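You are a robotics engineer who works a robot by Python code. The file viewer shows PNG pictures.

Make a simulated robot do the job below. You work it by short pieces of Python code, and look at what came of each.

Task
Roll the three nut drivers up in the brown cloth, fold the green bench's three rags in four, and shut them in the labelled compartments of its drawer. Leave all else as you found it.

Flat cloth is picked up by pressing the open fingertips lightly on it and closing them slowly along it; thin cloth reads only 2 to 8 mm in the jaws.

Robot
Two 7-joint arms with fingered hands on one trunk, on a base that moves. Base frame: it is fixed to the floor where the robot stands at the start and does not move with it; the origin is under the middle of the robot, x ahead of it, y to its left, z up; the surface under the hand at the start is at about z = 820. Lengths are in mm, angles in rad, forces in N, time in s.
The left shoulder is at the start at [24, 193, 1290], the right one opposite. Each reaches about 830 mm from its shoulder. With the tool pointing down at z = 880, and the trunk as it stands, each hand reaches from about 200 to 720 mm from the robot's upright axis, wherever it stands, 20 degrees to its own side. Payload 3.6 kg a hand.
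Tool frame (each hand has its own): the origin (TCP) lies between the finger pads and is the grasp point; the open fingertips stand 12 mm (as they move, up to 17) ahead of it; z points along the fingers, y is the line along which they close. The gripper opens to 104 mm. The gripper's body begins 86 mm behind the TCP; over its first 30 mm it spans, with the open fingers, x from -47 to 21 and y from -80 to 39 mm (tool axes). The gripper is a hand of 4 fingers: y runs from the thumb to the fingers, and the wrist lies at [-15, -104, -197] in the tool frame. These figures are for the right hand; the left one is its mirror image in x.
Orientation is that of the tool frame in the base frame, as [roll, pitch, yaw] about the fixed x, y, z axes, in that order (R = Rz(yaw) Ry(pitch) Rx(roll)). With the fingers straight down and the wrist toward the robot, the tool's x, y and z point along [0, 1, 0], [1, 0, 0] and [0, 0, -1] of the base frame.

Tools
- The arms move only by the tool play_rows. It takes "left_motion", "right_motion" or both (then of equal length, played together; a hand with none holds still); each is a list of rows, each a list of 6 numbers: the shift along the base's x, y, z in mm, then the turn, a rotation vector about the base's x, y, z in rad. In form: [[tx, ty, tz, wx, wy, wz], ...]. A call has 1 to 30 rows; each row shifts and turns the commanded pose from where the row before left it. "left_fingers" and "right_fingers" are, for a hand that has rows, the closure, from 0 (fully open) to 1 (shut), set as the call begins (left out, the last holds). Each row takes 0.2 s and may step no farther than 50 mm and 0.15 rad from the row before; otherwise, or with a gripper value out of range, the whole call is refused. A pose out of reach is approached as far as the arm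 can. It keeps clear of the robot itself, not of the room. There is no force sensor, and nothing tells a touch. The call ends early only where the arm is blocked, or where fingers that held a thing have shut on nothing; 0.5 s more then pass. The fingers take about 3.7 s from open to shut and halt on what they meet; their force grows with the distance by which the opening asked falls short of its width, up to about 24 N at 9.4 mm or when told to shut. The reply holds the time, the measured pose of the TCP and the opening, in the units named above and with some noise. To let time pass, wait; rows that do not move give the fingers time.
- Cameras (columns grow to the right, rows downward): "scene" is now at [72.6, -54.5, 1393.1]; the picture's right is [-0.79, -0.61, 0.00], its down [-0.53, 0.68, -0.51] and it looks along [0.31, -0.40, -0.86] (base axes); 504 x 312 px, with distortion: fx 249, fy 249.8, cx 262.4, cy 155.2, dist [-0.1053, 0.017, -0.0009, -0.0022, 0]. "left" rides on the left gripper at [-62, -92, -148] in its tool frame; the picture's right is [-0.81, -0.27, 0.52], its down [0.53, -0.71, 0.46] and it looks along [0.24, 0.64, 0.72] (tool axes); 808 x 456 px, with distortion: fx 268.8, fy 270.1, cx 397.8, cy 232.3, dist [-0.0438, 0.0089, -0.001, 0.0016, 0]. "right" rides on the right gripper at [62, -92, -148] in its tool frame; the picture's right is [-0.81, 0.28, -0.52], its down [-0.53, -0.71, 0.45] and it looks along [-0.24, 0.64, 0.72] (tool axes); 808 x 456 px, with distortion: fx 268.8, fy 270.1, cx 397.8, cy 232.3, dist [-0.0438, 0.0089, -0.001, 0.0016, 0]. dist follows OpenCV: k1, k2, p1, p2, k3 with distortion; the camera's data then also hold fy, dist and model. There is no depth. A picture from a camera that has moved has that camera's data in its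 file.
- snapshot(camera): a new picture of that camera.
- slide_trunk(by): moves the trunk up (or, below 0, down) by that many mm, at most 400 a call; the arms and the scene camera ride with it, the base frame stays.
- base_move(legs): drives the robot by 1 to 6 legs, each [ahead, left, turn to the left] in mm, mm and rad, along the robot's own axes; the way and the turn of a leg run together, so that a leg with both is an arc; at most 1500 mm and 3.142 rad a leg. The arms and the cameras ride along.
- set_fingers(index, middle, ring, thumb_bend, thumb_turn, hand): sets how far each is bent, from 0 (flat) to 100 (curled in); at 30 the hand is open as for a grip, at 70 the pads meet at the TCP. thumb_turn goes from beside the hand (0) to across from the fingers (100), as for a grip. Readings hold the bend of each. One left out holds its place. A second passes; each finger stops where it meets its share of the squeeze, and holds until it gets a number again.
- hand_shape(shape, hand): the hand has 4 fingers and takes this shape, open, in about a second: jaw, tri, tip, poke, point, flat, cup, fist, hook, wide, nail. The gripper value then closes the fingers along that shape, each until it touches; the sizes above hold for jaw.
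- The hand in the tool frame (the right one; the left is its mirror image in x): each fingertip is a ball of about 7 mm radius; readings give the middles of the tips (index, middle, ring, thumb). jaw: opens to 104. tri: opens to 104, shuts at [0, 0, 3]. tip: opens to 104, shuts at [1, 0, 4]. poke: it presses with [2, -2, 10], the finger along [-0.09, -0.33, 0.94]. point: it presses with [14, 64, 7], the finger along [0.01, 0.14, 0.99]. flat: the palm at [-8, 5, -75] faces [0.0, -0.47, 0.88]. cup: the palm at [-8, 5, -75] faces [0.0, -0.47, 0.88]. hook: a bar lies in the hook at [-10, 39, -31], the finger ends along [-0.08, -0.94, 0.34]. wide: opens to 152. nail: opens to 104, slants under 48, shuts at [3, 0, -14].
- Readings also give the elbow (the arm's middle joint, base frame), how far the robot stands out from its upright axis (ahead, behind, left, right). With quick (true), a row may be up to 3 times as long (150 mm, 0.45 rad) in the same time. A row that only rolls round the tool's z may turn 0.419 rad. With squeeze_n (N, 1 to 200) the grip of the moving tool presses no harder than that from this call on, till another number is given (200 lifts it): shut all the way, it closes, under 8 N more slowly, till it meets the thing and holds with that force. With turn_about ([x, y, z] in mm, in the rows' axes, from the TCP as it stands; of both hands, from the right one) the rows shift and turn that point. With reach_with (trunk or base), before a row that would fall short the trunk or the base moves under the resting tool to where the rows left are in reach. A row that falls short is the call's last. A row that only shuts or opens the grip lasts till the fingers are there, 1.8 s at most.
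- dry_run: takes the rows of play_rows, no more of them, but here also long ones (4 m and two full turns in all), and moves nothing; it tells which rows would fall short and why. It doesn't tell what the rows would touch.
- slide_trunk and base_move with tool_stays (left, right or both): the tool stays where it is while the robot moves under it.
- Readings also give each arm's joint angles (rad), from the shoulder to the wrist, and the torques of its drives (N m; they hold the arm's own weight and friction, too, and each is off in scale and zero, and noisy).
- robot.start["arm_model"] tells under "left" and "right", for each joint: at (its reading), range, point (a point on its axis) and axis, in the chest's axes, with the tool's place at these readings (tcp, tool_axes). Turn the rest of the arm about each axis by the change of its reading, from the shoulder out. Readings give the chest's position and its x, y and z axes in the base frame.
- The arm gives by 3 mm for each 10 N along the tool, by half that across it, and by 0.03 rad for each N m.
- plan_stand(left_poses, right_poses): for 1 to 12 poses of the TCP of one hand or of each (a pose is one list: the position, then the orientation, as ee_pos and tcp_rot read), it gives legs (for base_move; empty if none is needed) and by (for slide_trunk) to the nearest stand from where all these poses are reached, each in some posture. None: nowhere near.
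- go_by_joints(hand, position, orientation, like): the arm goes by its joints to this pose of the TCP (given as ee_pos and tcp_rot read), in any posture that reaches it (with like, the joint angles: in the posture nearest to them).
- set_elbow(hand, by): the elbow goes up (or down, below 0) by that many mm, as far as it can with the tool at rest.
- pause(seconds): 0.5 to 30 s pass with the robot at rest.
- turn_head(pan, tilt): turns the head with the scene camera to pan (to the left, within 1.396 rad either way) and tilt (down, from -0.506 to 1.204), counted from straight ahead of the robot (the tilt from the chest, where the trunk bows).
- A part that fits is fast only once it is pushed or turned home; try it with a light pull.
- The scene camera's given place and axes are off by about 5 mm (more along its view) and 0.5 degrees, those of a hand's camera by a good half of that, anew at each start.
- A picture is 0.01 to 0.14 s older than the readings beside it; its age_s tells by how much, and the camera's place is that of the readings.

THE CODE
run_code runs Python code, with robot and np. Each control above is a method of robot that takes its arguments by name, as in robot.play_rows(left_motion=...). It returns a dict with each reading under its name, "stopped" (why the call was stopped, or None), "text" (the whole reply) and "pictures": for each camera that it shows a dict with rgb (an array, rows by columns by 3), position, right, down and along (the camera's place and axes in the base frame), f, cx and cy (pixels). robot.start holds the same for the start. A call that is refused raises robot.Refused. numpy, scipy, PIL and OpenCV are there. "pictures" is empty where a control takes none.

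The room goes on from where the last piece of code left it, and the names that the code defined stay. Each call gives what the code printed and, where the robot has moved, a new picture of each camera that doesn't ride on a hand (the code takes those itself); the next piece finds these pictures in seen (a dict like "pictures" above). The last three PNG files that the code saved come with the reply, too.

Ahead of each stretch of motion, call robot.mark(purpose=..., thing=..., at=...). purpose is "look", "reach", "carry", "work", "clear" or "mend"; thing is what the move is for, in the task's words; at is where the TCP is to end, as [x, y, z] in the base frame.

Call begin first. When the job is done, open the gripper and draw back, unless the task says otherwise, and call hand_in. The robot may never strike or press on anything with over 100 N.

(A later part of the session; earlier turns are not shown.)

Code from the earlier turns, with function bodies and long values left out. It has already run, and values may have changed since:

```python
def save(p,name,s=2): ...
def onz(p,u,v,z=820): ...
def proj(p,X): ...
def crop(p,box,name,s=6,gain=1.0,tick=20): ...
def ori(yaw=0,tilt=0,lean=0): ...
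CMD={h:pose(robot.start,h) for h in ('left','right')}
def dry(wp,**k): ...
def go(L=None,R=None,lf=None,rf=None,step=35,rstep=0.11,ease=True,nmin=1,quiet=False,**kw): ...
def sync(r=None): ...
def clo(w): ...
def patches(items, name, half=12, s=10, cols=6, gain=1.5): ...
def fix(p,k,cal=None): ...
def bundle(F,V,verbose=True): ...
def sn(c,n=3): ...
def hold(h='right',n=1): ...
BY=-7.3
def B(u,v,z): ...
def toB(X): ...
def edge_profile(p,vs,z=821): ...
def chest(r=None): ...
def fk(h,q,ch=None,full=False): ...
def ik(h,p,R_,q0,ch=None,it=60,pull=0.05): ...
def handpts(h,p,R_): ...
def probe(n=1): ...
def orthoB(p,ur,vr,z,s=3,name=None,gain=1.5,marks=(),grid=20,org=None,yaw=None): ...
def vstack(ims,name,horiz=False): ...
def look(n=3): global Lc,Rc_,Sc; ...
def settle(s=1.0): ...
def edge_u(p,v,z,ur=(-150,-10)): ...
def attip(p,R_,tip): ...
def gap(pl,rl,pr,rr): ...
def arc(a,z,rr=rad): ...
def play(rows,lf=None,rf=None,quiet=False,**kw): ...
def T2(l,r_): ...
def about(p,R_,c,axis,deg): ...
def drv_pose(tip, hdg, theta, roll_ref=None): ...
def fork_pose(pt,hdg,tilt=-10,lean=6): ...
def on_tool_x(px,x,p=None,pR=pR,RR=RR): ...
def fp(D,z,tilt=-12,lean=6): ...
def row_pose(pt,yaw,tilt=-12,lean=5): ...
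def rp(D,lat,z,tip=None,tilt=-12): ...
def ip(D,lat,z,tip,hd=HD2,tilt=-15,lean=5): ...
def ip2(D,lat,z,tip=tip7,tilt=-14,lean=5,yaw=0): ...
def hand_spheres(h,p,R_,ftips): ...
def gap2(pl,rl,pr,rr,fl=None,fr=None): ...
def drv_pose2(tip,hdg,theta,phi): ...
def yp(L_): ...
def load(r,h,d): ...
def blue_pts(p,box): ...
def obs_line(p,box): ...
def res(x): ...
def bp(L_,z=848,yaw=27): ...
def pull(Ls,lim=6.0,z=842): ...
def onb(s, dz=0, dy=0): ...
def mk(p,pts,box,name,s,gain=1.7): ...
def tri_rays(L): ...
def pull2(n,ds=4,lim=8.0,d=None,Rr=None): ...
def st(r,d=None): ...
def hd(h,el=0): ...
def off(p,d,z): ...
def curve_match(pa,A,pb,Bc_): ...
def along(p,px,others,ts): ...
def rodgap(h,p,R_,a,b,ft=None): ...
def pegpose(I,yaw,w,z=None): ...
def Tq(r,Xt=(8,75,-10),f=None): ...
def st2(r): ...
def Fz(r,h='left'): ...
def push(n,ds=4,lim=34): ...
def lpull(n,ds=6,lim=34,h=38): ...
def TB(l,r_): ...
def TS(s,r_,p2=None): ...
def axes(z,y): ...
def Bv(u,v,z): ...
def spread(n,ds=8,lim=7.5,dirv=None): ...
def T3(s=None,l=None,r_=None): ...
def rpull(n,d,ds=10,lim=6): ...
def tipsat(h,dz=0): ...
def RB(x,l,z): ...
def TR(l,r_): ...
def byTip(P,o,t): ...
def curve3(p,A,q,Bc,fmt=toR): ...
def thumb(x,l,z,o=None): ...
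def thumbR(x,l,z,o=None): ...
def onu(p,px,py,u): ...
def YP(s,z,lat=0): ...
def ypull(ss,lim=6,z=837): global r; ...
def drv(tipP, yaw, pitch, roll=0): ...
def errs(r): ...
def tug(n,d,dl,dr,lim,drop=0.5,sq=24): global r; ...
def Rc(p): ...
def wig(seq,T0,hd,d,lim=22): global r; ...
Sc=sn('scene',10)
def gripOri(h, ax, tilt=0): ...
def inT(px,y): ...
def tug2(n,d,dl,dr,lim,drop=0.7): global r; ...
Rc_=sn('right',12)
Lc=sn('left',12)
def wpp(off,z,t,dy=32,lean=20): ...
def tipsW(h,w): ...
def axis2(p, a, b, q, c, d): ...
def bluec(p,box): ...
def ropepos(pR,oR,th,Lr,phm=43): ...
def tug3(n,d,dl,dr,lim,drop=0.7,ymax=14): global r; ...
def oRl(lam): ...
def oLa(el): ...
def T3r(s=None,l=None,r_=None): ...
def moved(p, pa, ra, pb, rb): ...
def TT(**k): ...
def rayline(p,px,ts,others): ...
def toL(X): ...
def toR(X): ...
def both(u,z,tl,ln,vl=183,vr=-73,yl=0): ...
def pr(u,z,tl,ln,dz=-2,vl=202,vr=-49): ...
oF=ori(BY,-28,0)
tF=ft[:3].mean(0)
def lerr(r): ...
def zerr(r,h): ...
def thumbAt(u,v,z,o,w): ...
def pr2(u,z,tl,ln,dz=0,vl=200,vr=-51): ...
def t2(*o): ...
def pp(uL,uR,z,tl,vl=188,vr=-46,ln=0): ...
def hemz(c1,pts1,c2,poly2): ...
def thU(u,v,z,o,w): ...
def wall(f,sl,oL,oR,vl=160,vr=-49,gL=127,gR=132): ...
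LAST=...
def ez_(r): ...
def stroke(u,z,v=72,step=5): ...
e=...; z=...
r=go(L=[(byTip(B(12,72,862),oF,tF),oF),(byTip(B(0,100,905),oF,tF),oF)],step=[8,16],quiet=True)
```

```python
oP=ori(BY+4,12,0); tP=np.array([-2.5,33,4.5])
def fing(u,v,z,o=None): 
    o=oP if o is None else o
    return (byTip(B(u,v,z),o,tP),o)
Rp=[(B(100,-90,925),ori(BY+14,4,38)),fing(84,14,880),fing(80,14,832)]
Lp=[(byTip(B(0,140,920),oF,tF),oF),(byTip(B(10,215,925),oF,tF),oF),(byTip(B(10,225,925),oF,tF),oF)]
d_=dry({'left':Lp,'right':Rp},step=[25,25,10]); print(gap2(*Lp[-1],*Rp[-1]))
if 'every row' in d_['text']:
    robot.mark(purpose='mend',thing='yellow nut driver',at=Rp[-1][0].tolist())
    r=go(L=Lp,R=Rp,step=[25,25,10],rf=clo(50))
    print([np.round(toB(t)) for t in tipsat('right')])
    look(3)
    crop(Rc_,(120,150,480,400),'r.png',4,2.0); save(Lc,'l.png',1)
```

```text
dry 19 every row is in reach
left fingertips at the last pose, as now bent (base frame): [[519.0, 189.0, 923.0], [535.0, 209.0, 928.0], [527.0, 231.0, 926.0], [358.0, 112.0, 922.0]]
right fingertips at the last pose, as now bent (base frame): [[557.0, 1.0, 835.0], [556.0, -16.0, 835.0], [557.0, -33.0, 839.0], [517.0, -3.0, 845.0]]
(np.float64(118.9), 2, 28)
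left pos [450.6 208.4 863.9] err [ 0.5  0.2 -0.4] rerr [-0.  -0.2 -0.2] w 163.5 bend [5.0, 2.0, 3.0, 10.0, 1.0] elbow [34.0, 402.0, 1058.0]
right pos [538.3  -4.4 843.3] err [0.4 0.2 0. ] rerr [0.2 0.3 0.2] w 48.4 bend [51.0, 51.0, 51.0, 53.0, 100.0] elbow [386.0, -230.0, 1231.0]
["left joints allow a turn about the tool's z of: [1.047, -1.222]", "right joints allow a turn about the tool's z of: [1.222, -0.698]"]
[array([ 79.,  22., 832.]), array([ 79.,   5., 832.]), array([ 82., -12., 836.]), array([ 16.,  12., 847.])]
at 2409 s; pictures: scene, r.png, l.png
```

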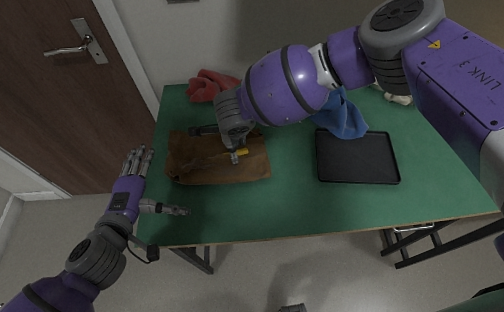

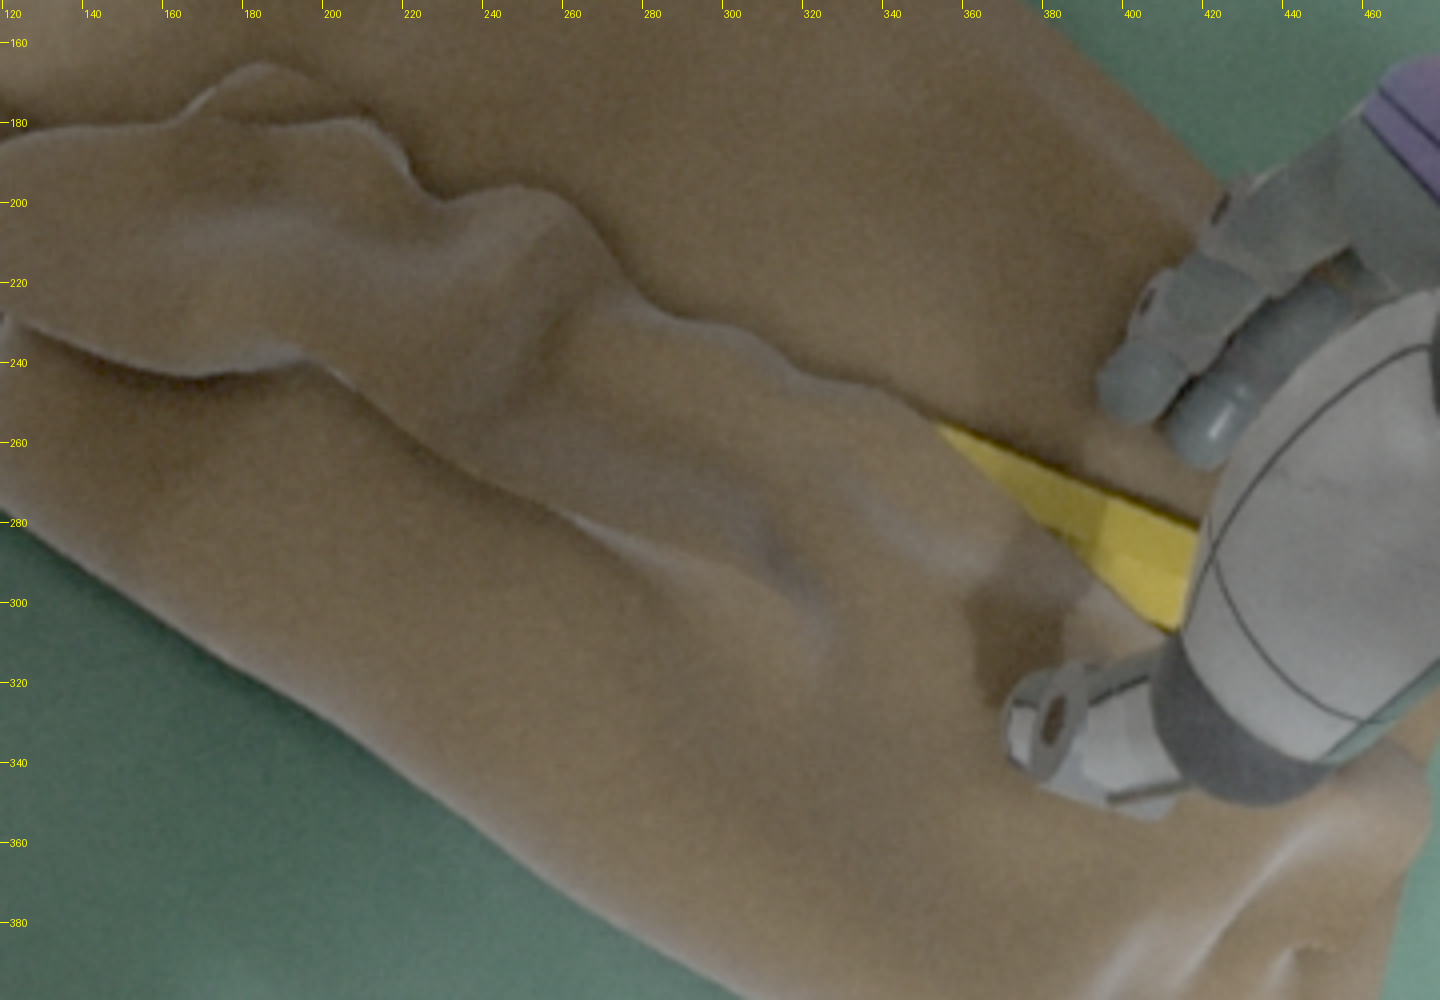

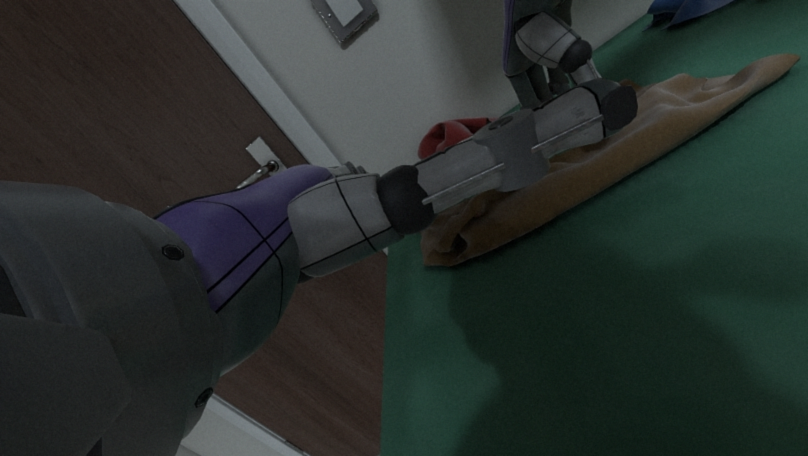

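```python
oP=ori(BY+4,19,0)
Rp=[fing(74,14,832),fing(48,14,832)]
d_=dry({'right':Rp},step=5)
if 'every row' in d_['text']:
    robot.mark(purpose='mend',thing='yellow nut driver',at=Rp[-1][0].tolist())
    r=go(R=Rp,step=5)
    print([np.round(toB(t)) for t in tipsat('right')])
    look(3)
    crop(Rc_,(120,150,480,400),'r.png',4,2.0); orthoB(Sc,(-80,160),(-110,260),835,3,'s.png')
```

```text
dry 8 every row is in reach
right fingertips at the last pose, as now bent (base frame): [[537.0, 4.0, 833.0], [536.0, -13.0, 833.0], [536.0, -30.0, 837.0], [476.0, 2.0, 855.0]]
right pos [ 5.081e+02 -6.000e-01  8.473e+02] err [0.4 0.  0.3] rerr [ 0.1 -0.1  0. ] w 48.7 bend [51.0, 51.0, 51.0, 53.0, 100.0] elbow [380.0, -246.0, 1214.0]
["right joints allow a turn about the tool's z of: [1.396, -0.698]"]
[array([ 47.,  22., 833.]), array([ 48.,   5., 833.]), array([ 50., -12., 836.]), array([-14.,  12., 855.])]
at 2411 s; pictures: scene, r.png, s.png
```

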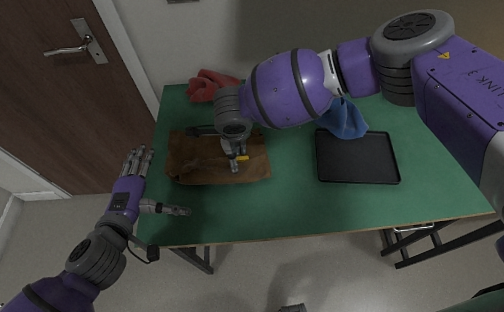

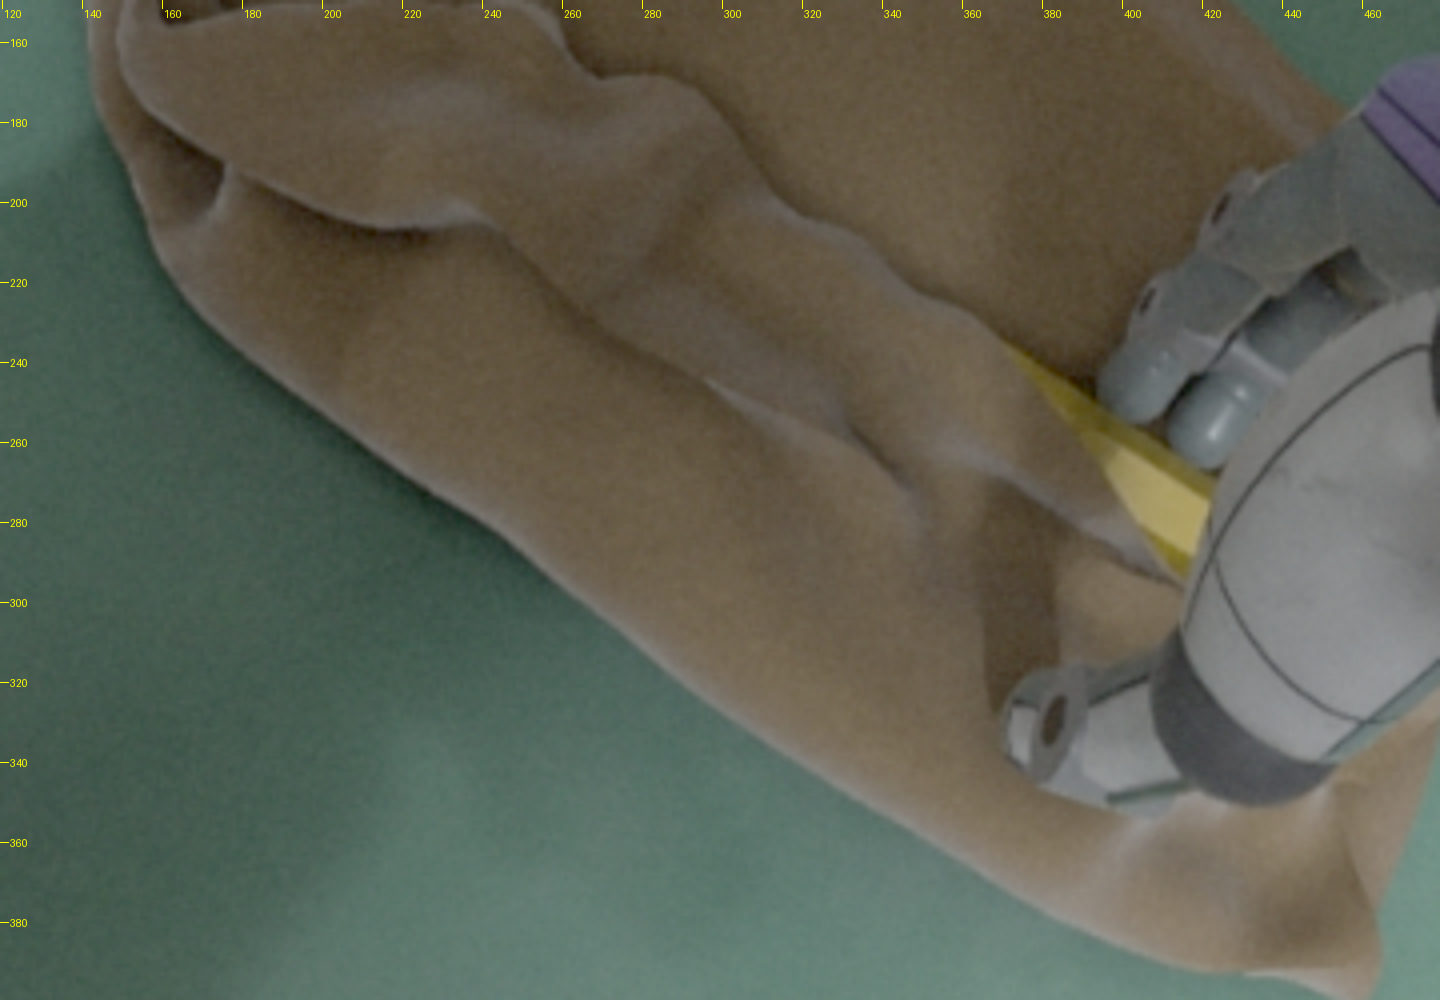

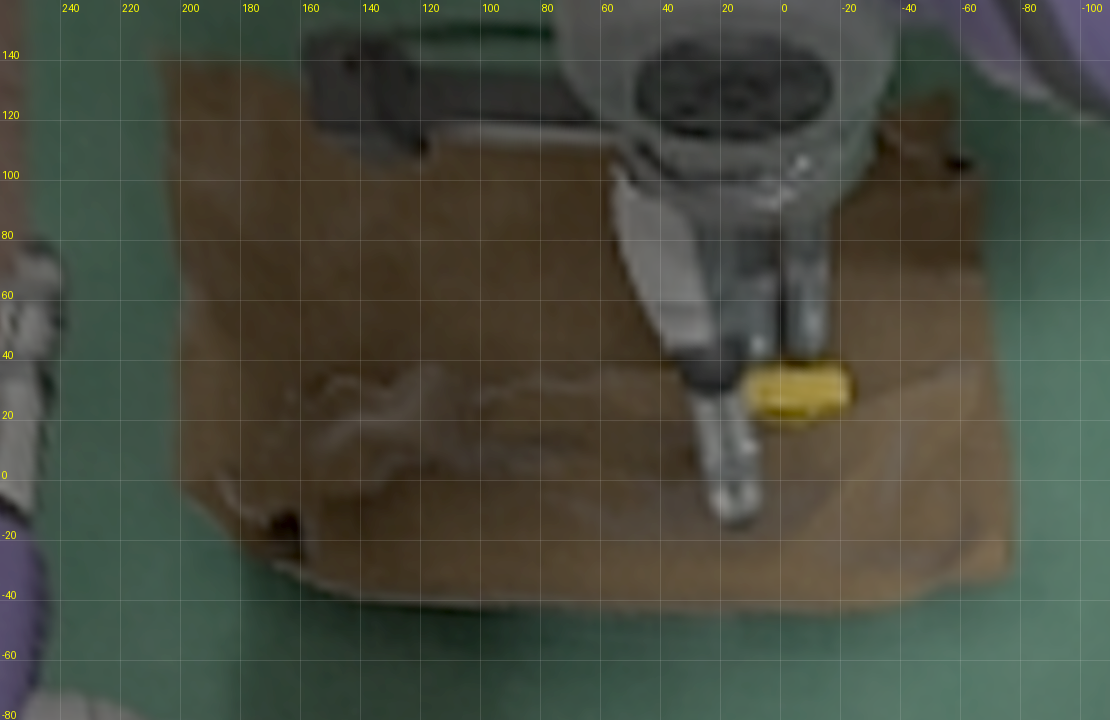

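```python
robot.mark(purpose='mend',thing='brown cloth',at=B(20,135,905).tolist())
oR=ori(BY+50,14,10)
Rp=[fing(62,10,850),(B(60,-35,895),oR)]
Lp=[(B(-50,215,905),ori(BY-15,-22,0)),(B(5,165,925),ori(BY-65,-10,5))]
d_=dry({'left':Lp,'right':Rp},step=22); print(gap2(*Lp[-1],*Rp[-1]))
if 'every row' in d_['text']:
    r=go(L=Lp,R=Rp,step=22)
    r=robot.hand_shape(shape='jaw',hand='left'); LAST=r
    look(4)
    crop(Lc,(340,80,640,400),'l.png',3,2.1); crop(Rc_,(180,60,480,400),'r.png',3,2.0); orthoB(Sc,(-80,160),(-110,260),835,3,'s.png')
```

```text
dry 13 every row is in reach
left fingertips at the last pose, as now bent (base frame): [[528.0, 65.0, 958.0], [553.0, 59.0, 960.0], [569.0, 76.0, 963.0], [387.0, 169.0, 994.0]]
right fingertips at the last pose, as now bent (base frame): [[561.0, -29.0, 884.0], [572.0, -42.0, 882.0], [584.0, -55.0, 882.0], [519.0, -76.0, 900.0]]
(np.float64(74.1), 5, 3)
left pos [513.5 151.  924.9] err [-0.3  0.6 -0.1] rerr [-0.5  0.1  0.1] w 163.5 bend [5.0, 2.0, 3.0, 10.0, 1.0] elbow [256.0, 442.0, 1214.0]
right pos [543.7 -54.6 895. ] err [ 0.7  0.3 -0. ] rerr [ 0.1  0.  -0.3] w 48.7 bend [51.0, 51.0, 51.0, 53.0, 100.0] elbow [361.0, -322.0, 1230.0]
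["left joints allow a turn about the tool's z of: [2.618, -0.175]", "right joints allow a turn about the tool's z of: [2.269, -1.047]"]
at 2415 s; pictures: scene, l.png, r.png, s.png
```

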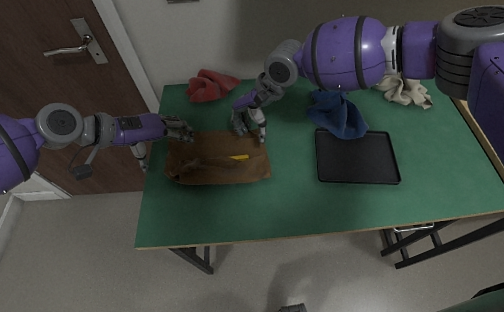

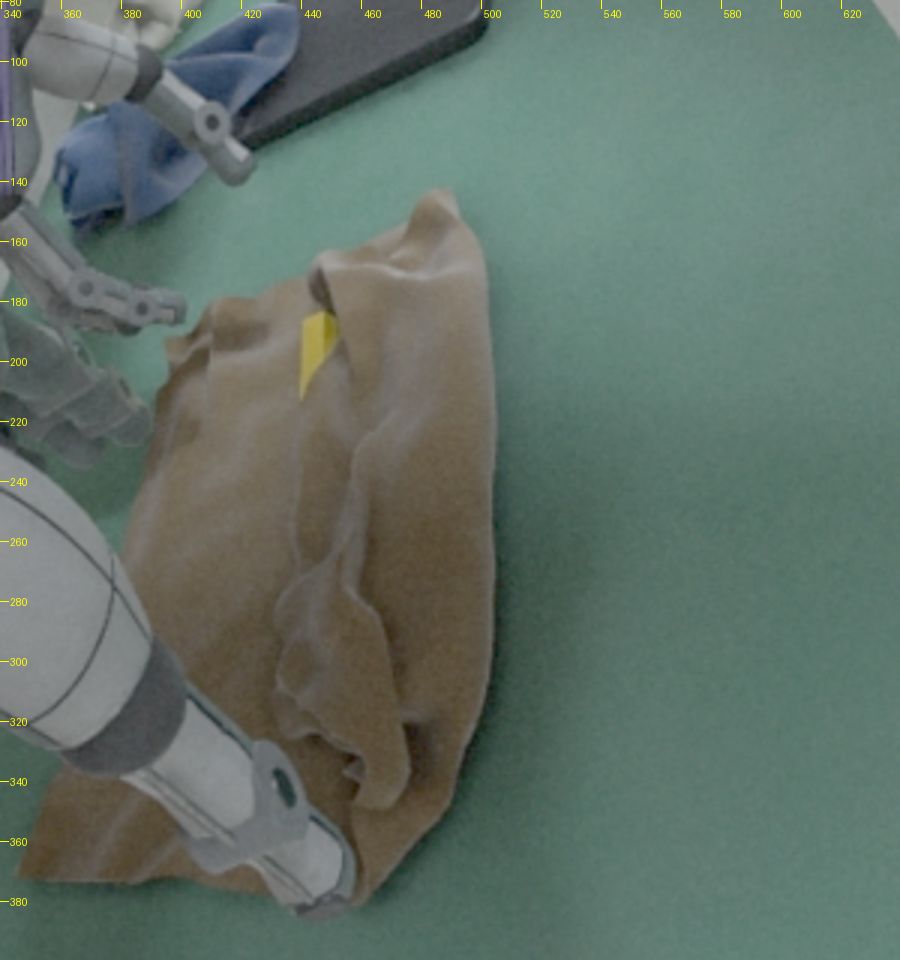

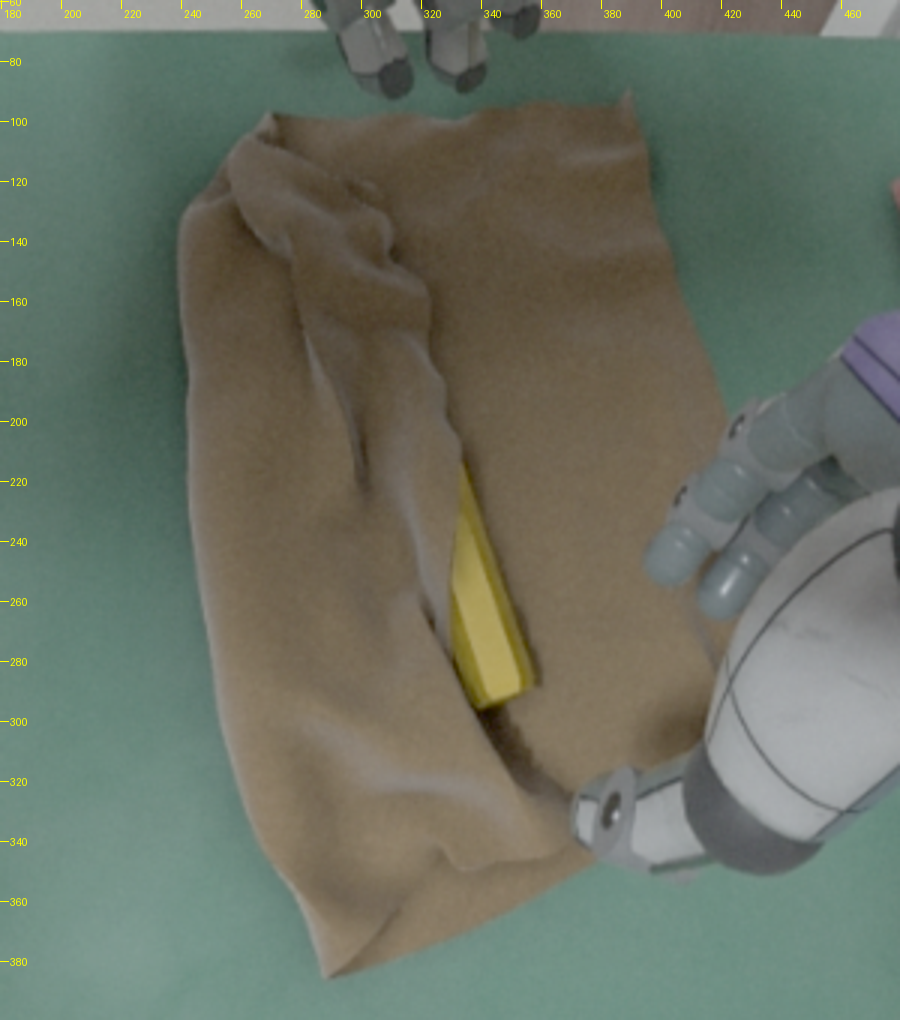

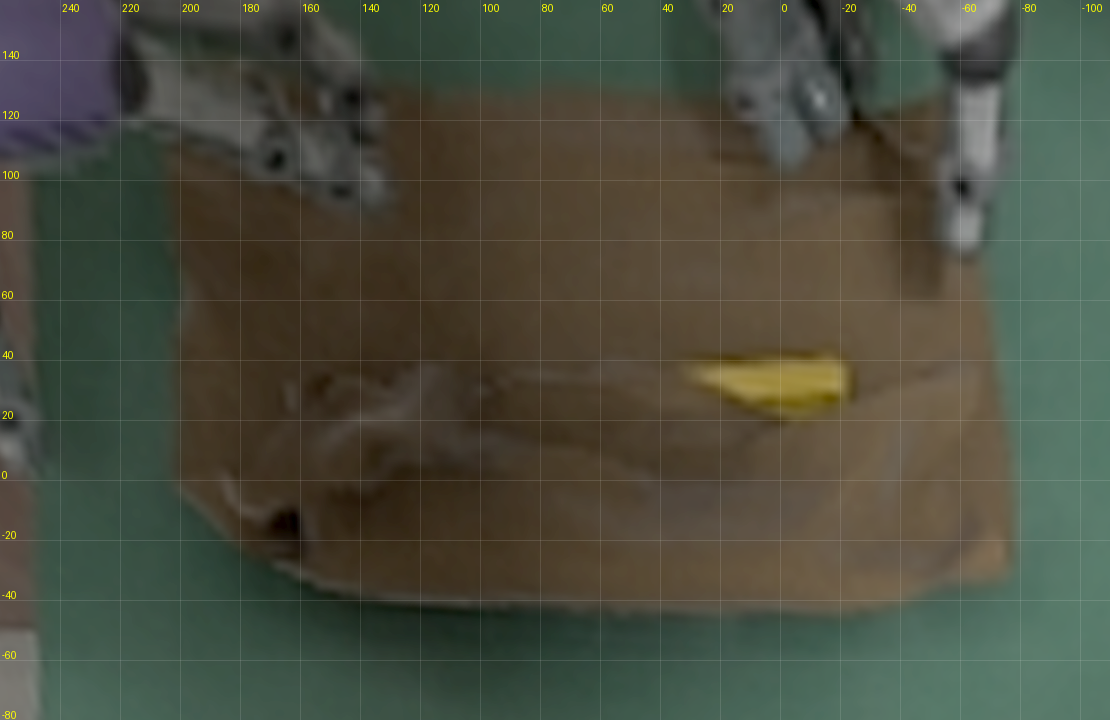

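```python
print(t2((Lc,(432,284)),(Rc_,(321,160))), t2((Lc,(462,282)),(Rc_,(276,141))), t2((Lc,(440,305)),(Rc_,(308,134))), t2((Lc,(440,212)),(Rc_,(334,214))), t2((Lc,(444,167)),(Rc_,(368,340))))
crop(Lc,(410,200,510,360),'l.png',7,2.3); crop(Rc_,(230,90,360,240),'r.png',7,2.2)
```

```text
(array([ 42., 115., 828.]), array([0.2, 0.2])) (array([ -1., 128., 845.]), array([2.6, 2.6])) (array([ 31., 143., 832.]), array([4., 4.])) (array([ 30.,  39., 852.]), array([5.8, 5.8])) (array([ 40., -67., 832.]), array([0.4, 0.4]))
at 2415 s; pictures: l.png, r.png
```

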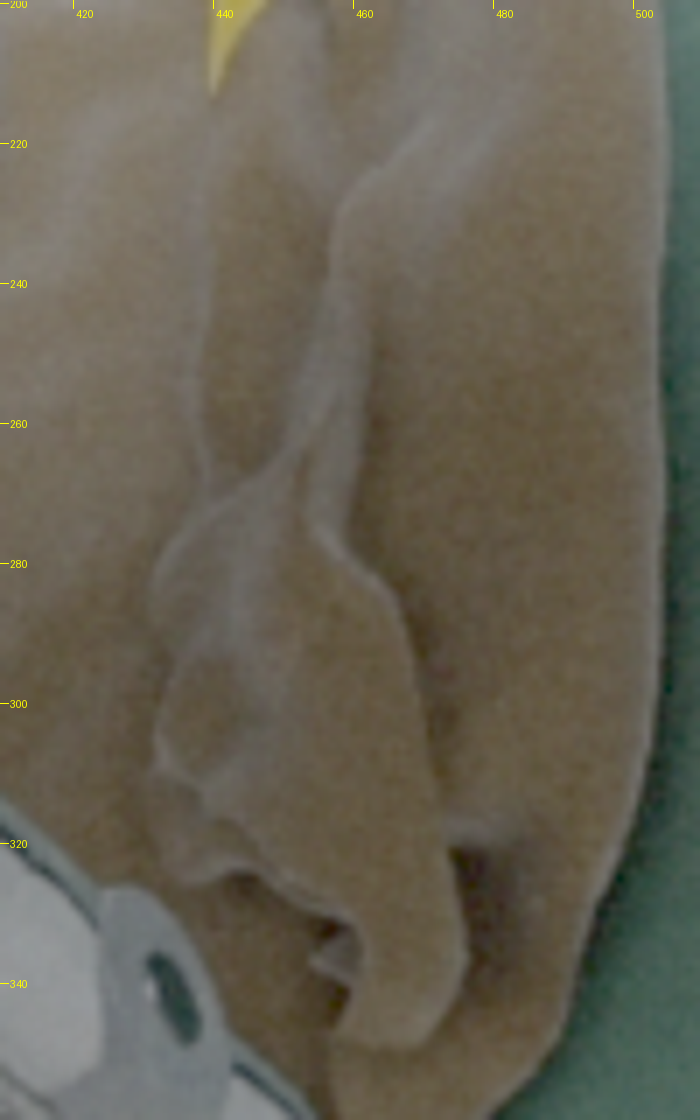

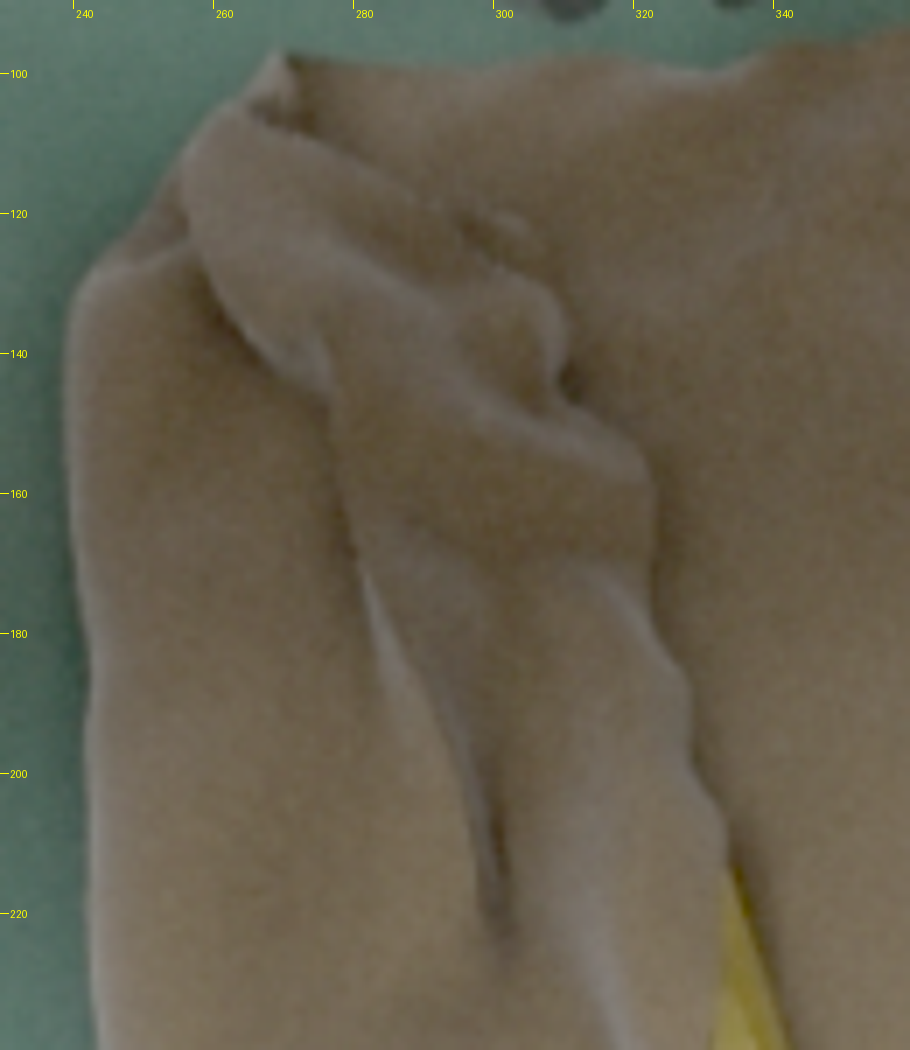

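```python
crop(Lc,(425,135,515,215),'l.png',10,2.2); crop(Rc_,(270,280,400,395),'r.png',8,2.2)
for px in [(335,349),(326,342),(350,346),(310,318),(340,326),(289,385),(350,318),(335,368)]:
    print(px,[(np.round(toB(onz(Rc_,px[0],px[1],z))[:2]).tolist(),np.round(proj(Lc,onz(Rc_,px[0],px[1],z))).tolist()) for z in (822,832,842)])
```

```text
(335, 349) [([12.0, -66.0], [465.0, 165.0]), ([12.0, -66.0], [462.0, 160.0]), ([11.0, -65.0], [459.0, 155.0])]
(326, 342) [([7.0, -58.0], [468.0, 167.0]), ([6.0, -58.0], [465.0, 162.0]), ([6.0, -58.0], [462.0, 157.0])]
(350, 346) [([25.0, -68.0], [457.0, 167.0]), ([24.0, -67.0], [454.0, 163.0]), ([23.0, -67.0], [451.0, 158.0])]
(310, 318) [([-2.0, -36.0], [474.0, 176.0]), ([-2.0, -36.0], [470.0, 171.0]), ([-2.0, -37.0], [467.0, 165.0])]
(340, 326) [([21.0, -49.0], [459.0, 175.0]), ([20.0, -50.0], [456.0, 170.0]), ([19.0, -50.0], [453.0, 165.0])]
(289, 385) [([-28.0, -80.0], [492.0, 146.0]), ([-27.0, -79.0], [488.0, 142.0]), ([-26.0, -78.0], [484.0, 137.0])]
(350, 318) [([31.0, -46.0], [452.0, 180.0]), ([30.0, -46.0], [450.0, 175.0]), ([28.0, -46.0], [447.0, 169.0])]
(335, 368) [([9.0, -80.0], [467.0, 157.0]), ([8.0, -79.0], [464.0, 153.0]), ([8.0, -78.0], [461.0, 148.0])]
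at 2415 s; pictures: l.png, r.png
```

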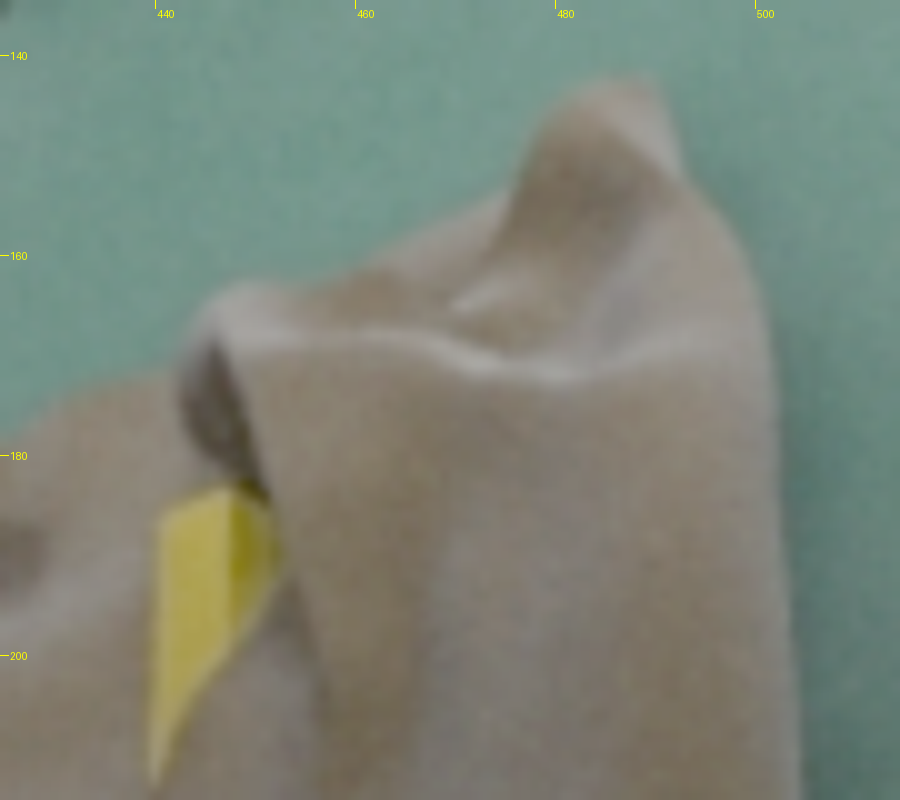

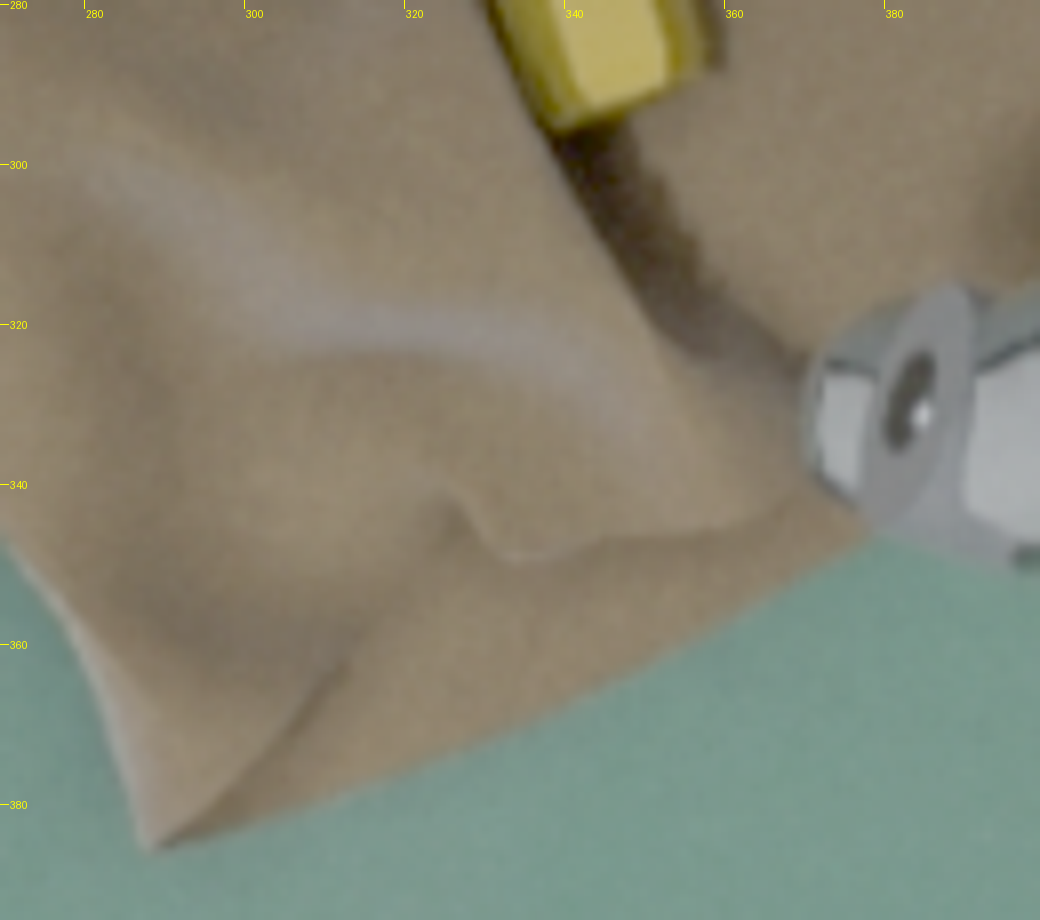

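```python
oR=ori(BY+75,-4,-4)
Rp=[(B(19,-52,868),oR),(B(18,-52,835),oR)]
d_=dry({'right':Rp},step=[14,6]); print(gap2(*CMD['left'],*Rp[-1]))
if 'every row' in d_['text']:
    robot.mark(purpose='reach',thing='brown cloth',at=Rp[-1][0].tolist())
    r=go(R=Rp,step=[12,6],rf=clo(33))
    print([np.round(toB(t)) for t in tipsat('right')])
    r=go(R=[(B(18,-51,835),oR)],nmin=8,rf=1,squeeze_n=18)
    r=go(R=[(B(14,-52,862),ori(BY+70,-4,-2))],step=6)
    look(4)
    crop(Lc,(380,80,560,260),'l.png',6,2.1); crop(Rc_,(280,100,520,380),'r.png',4,2.0)
```

```text
dry 13 every row is in reach
right fingertips at the last pose, as now bent (base frame): [[506.0, -34.0, 833.0], [522.0, -41.0, 834.0], [537.0, -47.0, 839.0], [487.0, -97.0, 830.0]]
(np.float64(118.4), 0, 15)
right pos [499.2 -66.  835.1] err [0.1 0.5 0.1] rerr [-0.  -0.  -0.1] w 31.4 bend [57.0, 57.0, 58.0, 58.0, 100.0] elbow [325.0, -368.0, 1197.0]
["right joints allow a turn about the tool's z of: [0.0, 0.0]"]
[array([ 19., -27., 833.]), array([ 35., -33., 833.]), array([ 51., -36., 838.]), array([ 11., -75., 830.])]
right pos [499.4 -66.  835.4] err [ 0.1 -0.5  0.4] rerr [-0.1  0.  -0.1] w 0.0 bend [70.0, 71.0, 72.0, 70.0, 100.0] elbow [325.0, -368.0, 1198.0]
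["right joints allow a turn about the tool's z of: [0.0, 0.0]"]
right pos [495.3 -65.3 861.9] err [ 0.1  0.7 -0.1] rerr [-0.3  0.1  0.3] w 0.0 bend [70.0, 71.0, 72.0, 70.0, 100.0] elbow [314.0, -382.0, 1200.0]
["right joints allow a turn about the tool's z of: [2.269, 0.0]"]
at 2425 s; pictures: scene, l.png, r.png
```

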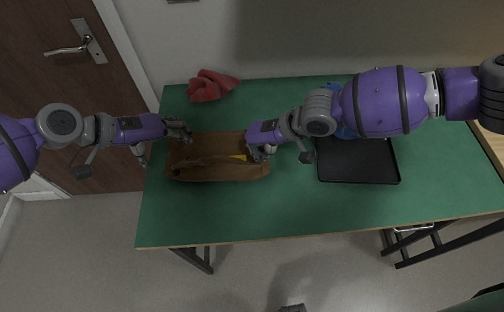

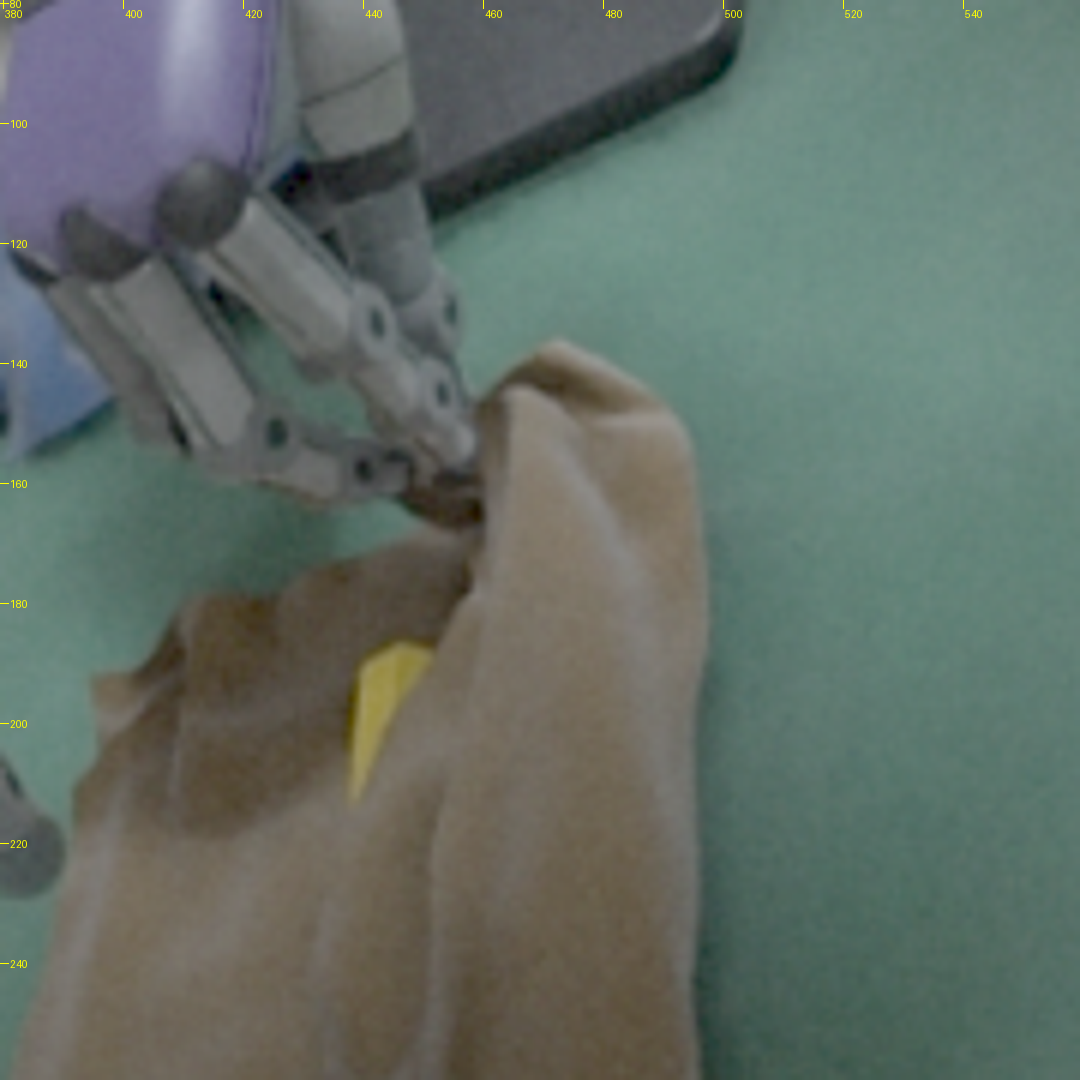

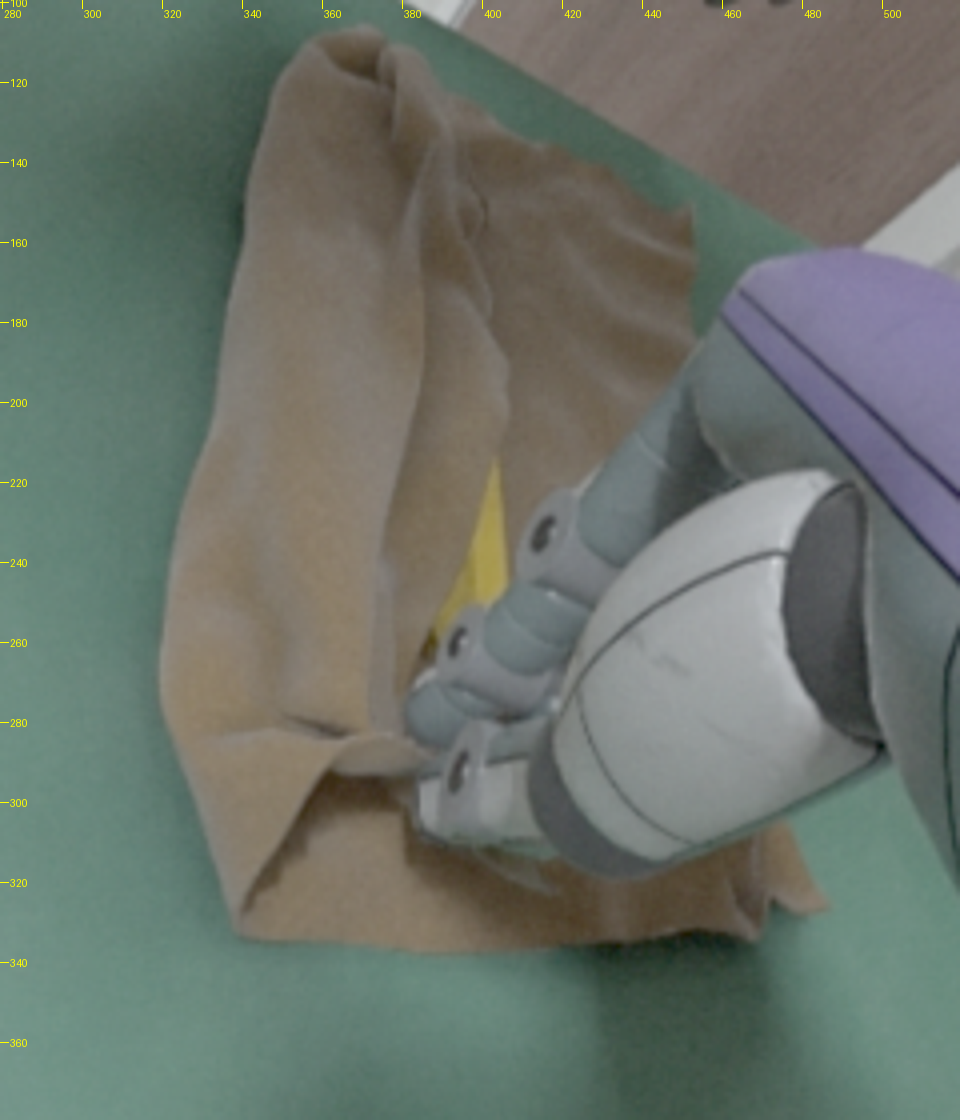

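```python
robot.mark(purpose='mend',thing='brown cloth',at=B(-14,-56,896).tolist())
r=go(R=[(B(2,-54,884),ori(BY+55,-6,4)),(B(-14,-56,896),ori(BY+35,-8,14))],step=6)
look(4)
crop(Lc,(380,60,580,400),'l.png',3,2.1); crop(Rc_,(220,100,520,400),'r.png',4,2.0); orthoB(Sc,(-80,160),(-110,260),835,3,'s.png')
```

```text
right pos [467.6 -67.  896.5] err [ 0.7 -0.6  0.5] rerr [0.1 0.1 0.2] w 0.0 bend [70.0, 71.0, 72.0, 70.0, 100.0] elbow [242.0, -423.0, 1148.0]
["right joints allow a turn about the tool's z of: [2.443, -0.349]"]
at 2430 s; pictures: scene, l.png, r.png, s.png
```

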